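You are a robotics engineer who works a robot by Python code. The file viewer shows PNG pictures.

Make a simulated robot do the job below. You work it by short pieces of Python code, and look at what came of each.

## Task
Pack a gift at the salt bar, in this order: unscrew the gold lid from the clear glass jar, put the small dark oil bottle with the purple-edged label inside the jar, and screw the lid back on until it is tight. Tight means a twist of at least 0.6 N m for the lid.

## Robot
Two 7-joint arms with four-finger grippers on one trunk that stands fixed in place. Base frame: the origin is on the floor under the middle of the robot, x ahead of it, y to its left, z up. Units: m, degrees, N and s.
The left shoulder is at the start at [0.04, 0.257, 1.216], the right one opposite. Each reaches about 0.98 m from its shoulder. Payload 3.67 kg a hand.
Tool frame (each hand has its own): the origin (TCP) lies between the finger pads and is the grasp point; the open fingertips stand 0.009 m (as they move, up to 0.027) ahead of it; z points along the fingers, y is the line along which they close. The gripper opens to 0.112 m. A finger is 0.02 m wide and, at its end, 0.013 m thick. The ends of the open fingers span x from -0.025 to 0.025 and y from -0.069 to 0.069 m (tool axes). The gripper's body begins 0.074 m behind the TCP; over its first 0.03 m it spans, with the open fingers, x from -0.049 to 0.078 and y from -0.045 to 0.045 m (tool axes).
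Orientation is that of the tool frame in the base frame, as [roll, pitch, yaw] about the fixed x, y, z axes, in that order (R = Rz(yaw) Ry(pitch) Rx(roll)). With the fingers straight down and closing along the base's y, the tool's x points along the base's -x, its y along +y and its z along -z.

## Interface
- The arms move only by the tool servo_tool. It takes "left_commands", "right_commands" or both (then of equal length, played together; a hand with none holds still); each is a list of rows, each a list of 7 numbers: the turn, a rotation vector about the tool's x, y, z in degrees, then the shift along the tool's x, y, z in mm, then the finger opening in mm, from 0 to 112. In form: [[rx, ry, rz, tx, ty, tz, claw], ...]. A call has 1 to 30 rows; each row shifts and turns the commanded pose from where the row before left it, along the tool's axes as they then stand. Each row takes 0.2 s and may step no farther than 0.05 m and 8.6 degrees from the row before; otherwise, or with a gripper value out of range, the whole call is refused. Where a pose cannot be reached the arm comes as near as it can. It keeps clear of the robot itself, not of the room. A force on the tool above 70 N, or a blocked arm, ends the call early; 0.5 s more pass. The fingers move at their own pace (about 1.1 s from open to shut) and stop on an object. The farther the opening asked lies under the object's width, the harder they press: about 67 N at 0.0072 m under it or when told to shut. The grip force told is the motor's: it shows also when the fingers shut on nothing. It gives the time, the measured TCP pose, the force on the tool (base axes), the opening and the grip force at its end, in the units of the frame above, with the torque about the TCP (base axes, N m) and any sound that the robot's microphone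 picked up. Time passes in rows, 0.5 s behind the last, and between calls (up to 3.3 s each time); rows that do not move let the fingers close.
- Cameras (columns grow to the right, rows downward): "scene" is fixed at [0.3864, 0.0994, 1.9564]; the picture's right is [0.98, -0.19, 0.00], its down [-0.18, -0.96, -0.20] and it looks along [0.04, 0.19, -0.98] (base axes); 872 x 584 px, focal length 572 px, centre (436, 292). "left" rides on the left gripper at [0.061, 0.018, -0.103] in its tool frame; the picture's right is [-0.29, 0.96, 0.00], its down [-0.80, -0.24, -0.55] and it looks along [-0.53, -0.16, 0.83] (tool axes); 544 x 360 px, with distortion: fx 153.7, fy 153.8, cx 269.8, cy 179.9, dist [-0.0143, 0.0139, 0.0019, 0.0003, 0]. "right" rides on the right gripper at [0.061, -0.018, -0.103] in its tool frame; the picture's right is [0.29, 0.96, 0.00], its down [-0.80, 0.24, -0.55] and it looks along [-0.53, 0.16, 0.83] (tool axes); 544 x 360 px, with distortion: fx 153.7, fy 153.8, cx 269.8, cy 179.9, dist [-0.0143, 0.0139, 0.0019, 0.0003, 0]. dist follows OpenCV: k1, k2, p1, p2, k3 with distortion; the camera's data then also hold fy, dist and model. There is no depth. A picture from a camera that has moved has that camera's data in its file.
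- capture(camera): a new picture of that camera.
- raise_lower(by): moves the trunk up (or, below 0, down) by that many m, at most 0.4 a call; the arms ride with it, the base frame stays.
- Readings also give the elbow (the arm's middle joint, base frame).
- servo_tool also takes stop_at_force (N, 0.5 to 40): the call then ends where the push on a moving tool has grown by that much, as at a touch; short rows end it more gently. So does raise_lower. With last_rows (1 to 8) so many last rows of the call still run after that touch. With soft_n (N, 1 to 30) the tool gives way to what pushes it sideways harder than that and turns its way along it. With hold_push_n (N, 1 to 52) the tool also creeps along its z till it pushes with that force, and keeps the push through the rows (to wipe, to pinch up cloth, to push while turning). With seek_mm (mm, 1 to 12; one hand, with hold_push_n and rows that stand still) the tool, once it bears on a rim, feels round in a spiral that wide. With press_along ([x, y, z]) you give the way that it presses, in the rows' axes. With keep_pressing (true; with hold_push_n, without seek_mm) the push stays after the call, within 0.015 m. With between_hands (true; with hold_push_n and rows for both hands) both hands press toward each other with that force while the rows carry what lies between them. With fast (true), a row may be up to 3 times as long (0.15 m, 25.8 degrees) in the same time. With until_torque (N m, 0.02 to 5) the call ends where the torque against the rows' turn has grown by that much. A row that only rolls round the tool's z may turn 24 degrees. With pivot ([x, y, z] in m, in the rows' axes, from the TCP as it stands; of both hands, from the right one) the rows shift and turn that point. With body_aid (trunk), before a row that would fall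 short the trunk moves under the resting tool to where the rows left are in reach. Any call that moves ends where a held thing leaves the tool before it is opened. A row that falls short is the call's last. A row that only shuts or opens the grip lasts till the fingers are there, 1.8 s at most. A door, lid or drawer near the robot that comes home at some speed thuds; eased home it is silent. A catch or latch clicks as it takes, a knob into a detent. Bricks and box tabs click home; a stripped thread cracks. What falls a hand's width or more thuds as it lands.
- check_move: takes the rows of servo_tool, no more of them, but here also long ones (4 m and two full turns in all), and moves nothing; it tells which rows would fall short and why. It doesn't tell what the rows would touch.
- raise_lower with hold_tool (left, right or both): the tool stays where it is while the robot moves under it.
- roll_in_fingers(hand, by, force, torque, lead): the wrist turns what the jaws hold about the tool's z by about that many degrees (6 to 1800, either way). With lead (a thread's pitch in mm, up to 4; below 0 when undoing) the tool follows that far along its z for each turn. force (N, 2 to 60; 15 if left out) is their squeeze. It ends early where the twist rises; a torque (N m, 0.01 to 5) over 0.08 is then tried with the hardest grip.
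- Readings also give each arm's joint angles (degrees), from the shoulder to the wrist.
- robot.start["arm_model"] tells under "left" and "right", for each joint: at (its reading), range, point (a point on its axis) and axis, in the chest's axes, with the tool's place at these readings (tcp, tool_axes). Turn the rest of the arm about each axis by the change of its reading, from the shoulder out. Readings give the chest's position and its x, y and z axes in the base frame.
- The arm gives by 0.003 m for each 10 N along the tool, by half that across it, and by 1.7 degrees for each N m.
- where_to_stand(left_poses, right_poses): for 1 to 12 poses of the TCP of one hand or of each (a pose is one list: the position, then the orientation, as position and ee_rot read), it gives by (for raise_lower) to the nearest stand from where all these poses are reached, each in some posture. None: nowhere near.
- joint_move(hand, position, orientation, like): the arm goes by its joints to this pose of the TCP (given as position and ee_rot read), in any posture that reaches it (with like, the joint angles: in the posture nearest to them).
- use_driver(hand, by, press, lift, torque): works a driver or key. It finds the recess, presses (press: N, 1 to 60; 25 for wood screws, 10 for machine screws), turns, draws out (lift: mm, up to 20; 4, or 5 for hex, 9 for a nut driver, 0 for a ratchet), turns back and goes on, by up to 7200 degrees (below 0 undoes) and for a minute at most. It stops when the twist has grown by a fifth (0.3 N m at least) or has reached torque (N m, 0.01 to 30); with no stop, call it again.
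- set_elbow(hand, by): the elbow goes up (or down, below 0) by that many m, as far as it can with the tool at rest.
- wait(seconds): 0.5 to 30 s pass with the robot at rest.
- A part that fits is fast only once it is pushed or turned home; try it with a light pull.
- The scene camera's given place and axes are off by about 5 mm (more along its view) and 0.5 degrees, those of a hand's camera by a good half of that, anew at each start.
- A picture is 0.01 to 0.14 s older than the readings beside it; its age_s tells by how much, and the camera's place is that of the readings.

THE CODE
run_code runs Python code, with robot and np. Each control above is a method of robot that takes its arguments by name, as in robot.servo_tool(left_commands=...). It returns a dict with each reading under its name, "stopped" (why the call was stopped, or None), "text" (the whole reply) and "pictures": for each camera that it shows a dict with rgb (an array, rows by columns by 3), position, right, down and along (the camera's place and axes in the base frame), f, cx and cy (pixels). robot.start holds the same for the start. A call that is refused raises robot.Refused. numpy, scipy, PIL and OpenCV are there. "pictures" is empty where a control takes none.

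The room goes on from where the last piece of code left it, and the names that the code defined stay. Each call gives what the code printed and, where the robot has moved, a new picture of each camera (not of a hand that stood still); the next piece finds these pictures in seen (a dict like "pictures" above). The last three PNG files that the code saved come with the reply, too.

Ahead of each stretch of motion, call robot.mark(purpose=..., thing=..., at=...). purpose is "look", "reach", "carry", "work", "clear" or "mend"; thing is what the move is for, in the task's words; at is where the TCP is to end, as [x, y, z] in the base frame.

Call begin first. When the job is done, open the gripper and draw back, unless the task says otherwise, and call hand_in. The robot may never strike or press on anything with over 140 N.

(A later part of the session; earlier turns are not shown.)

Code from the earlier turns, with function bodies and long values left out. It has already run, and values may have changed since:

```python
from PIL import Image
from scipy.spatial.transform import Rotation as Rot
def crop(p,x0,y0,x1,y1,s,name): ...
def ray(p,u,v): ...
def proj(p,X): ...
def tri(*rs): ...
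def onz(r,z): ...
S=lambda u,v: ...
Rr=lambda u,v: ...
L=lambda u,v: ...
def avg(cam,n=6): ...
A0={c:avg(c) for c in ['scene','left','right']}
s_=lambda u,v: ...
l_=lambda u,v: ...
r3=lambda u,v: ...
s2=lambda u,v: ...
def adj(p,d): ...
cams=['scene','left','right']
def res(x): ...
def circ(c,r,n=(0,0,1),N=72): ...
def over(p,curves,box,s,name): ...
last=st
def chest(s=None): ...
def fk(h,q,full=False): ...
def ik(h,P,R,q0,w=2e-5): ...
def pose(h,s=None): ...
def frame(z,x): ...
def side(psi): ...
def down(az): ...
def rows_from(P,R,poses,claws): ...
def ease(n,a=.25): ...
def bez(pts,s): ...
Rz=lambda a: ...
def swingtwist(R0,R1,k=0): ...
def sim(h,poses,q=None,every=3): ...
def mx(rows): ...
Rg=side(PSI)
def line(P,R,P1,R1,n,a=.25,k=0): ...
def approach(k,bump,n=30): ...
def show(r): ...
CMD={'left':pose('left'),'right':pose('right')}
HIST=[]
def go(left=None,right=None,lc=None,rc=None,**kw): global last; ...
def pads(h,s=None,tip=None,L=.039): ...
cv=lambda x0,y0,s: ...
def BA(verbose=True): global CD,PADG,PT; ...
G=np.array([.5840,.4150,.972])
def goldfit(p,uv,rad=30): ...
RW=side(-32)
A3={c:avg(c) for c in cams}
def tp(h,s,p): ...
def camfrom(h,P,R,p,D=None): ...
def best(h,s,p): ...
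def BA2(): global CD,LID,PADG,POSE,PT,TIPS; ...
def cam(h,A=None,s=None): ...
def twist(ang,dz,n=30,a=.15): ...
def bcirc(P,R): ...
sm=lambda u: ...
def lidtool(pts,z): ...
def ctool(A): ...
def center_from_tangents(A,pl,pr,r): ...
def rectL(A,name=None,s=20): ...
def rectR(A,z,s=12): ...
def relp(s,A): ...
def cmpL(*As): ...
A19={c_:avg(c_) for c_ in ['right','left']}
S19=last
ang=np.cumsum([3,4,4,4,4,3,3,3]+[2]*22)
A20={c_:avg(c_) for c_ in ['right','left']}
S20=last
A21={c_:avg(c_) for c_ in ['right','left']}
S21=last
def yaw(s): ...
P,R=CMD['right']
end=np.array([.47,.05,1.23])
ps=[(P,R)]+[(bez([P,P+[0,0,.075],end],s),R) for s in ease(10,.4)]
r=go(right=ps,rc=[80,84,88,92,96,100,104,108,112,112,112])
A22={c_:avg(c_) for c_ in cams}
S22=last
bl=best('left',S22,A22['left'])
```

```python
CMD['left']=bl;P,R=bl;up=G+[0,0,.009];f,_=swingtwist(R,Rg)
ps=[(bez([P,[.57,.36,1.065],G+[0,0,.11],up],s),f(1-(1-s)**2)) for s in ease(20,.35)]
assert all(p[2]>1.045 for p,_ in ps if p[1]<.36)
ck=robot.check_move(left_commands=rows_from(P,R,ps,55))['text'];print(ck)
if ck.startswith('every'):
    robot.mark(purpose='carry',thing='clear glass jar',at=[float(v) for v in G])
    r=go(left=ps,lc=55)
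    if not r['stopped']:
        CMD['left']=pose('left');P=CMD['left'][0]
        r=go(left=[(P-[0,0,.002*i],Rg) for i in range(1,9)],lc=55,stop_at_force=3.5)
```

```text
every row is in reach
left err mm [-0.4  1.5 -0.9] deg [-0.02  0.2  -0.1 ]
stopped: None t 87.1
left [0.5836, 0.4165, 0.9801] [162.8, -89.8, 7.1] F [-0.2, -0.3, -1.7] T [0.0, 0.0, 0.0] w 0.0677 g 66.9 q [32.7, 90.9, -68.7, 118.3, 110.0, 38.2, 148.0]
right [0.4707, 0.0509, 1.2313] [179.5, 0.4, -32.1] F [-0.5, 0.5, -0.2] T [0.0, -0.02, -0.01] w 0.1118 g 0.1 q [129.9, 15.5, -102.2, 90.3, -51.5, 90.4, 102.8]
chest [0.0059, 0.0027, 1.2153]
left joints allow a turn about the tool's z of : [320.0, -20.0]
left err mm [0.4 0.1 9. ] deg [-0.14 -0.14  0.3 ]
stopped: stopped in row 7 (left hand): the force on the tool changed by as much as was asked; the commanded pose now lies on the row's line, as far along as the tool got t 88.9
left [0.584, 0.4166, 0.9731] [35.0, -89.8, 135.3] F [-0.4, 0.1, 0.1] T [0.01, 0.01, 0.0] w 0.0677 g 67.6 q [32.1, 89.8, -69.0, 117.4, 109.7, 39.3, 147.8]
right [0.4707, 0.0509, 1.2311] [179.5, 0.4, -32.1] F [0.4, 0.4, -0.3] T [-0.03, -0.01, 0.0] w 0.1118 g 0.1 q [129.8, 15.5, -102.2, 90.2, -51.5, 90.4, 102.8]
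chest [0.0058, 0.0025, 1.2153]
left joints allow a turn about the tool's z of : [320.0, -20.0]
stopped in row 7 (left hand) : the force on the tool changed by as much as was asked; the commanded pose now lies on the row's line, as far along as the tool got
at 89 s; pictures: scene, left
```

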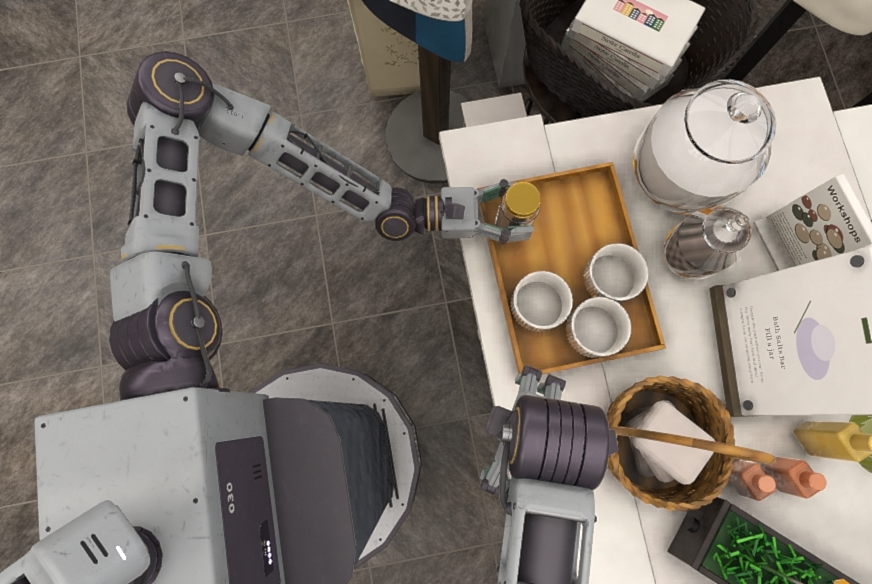

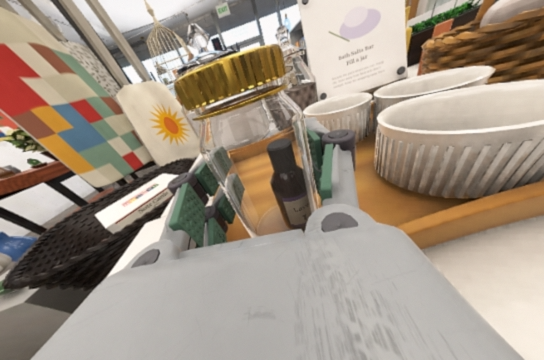

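```python
P,R=CMD['left'];end=P-Rg[:,2]*.13+[0,0,.03]
ps=[(P,R)]+[(bez([P,P-Rg[:,2]*.08,end],s),R) for s in ease(10,.4)]
cl=[100,106]+[112]*9
ck=robot.check_move(left_commands=rows_from(P,R,ps,cl))['text'];print(ck)
if ck.startswith('every'):
    robot.mark(purpose='clear',thing='clear glass jar',at=[float(v) for v in end])
    r=go(left=ps,lc=cl)
    AE={c_:avg(c_) for c_ in cams}
    crop(AE['left'],195,65,335,205,7,'a.png')
    Image.fromarray(np.hstack([A0['scene']['rgb'][60:,430:],AE['scene']['rgb'][60:,430:]])).resize((1326,786),Image.BICUBIC).save('b.png')
    print([l for h in HIST for l in h['text'].split('\n') if any(w in l.lower() for w in ('sound','thud','crack','click','heard'))])
```

```text
every row is in reach
left err mm [ 1.3 -0.8 -1.9] deg [0.33 0.07 0.  ]
stopped: None t 91.9
left [0.4573, 0.4384, 1.0012] [-79.8, -89.8, -109.9] F [-0.9, -0.2, -0.4] T [0.0, -0.03, 0.02] w 0.112 g 0.0 q [26.5, 111.1, -76.5, 133.0, 100.3, 52.3, 158.8]
right [0.4706, 0.0509, 1.2313] [179.5, 0.4, -32.1] F [-0.4, -0.5, -0.9] T [-0.04, -0.01, -0.01] w 0.1118 g 0.1 q [129.8, 15.4, -102.2, 90.1, -51.5, 90.4, 102.7]
chest [0.0043, 0.0019, 1.2162]
left joints allow a turn about the tool's z of : [330.0, -10.0]
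[]
at 92 s; pictures: scene, left, a.png, b.png
```

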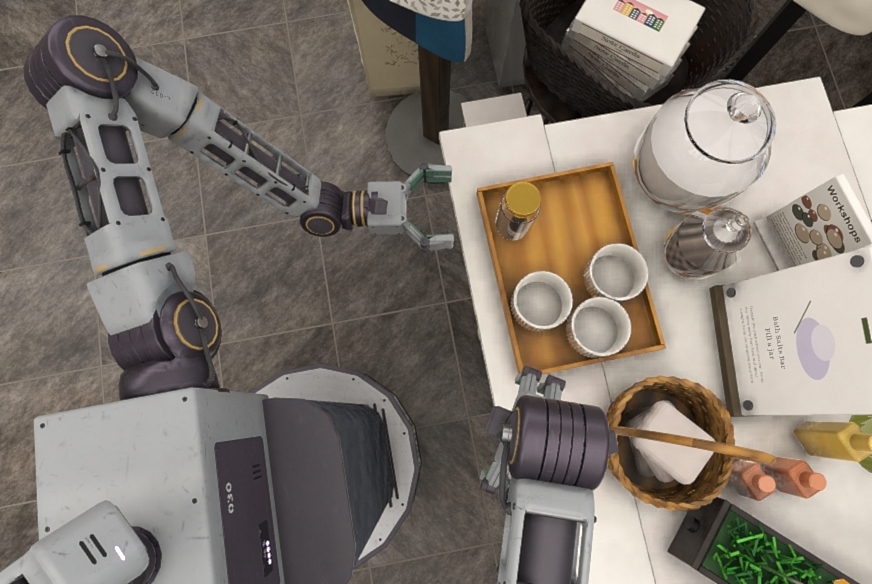

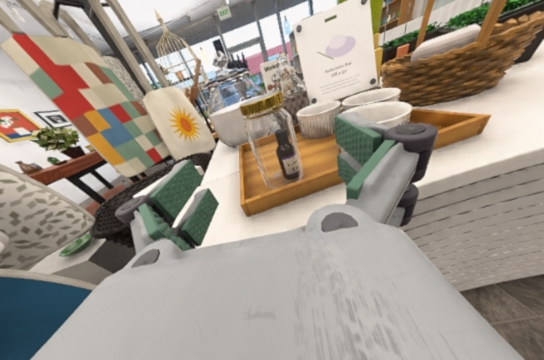

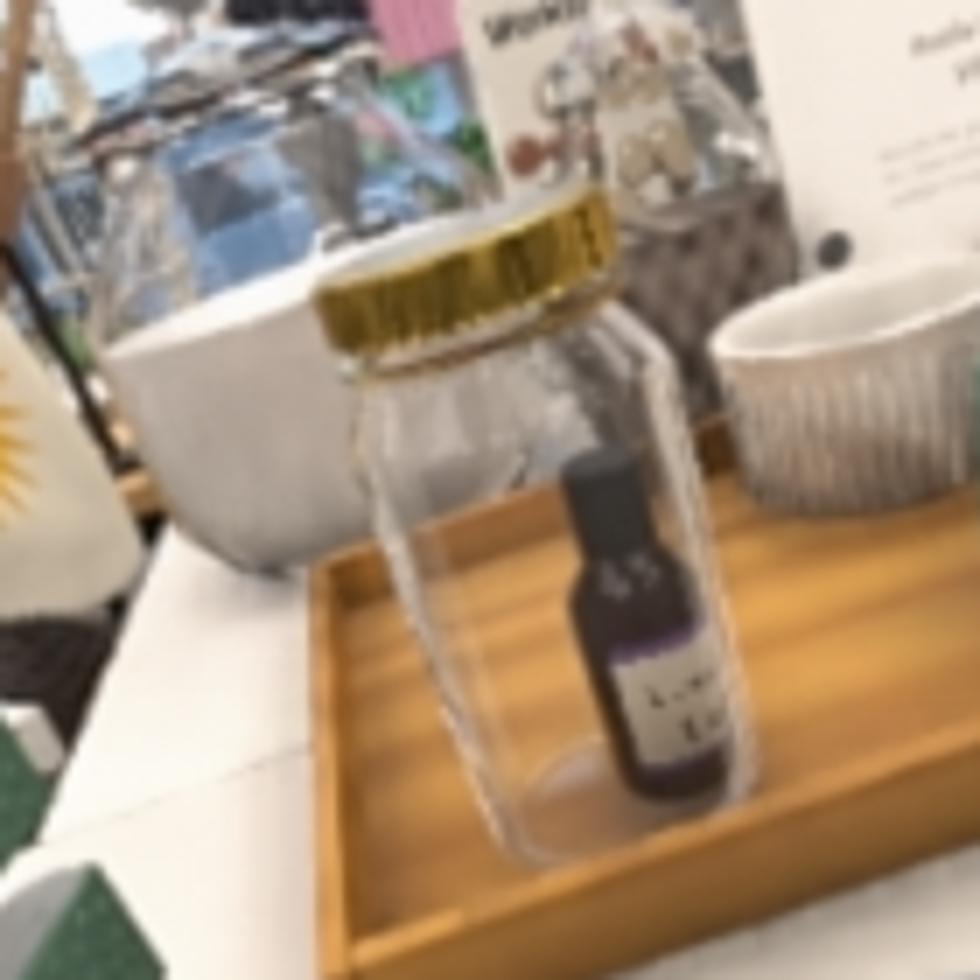

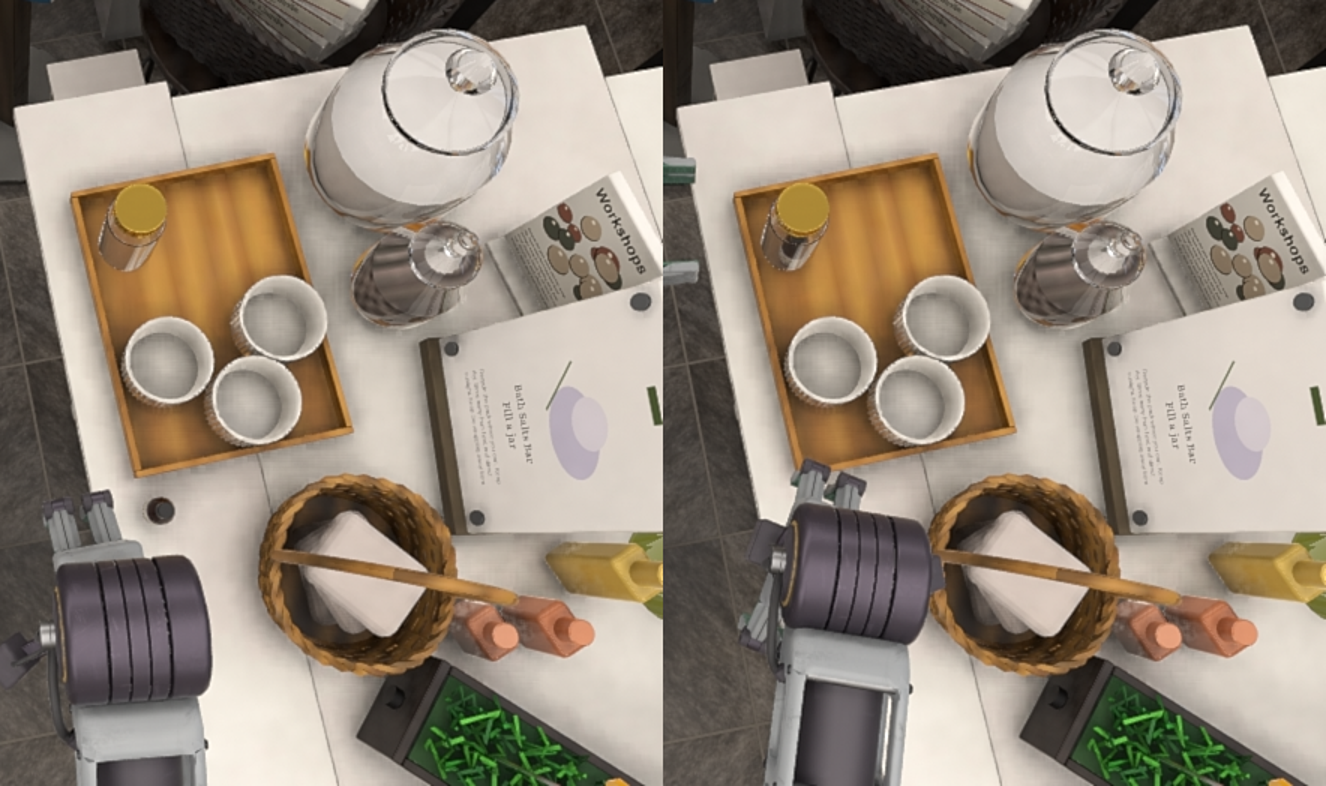

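Request:
hand_in()

```text
Handed in.
```

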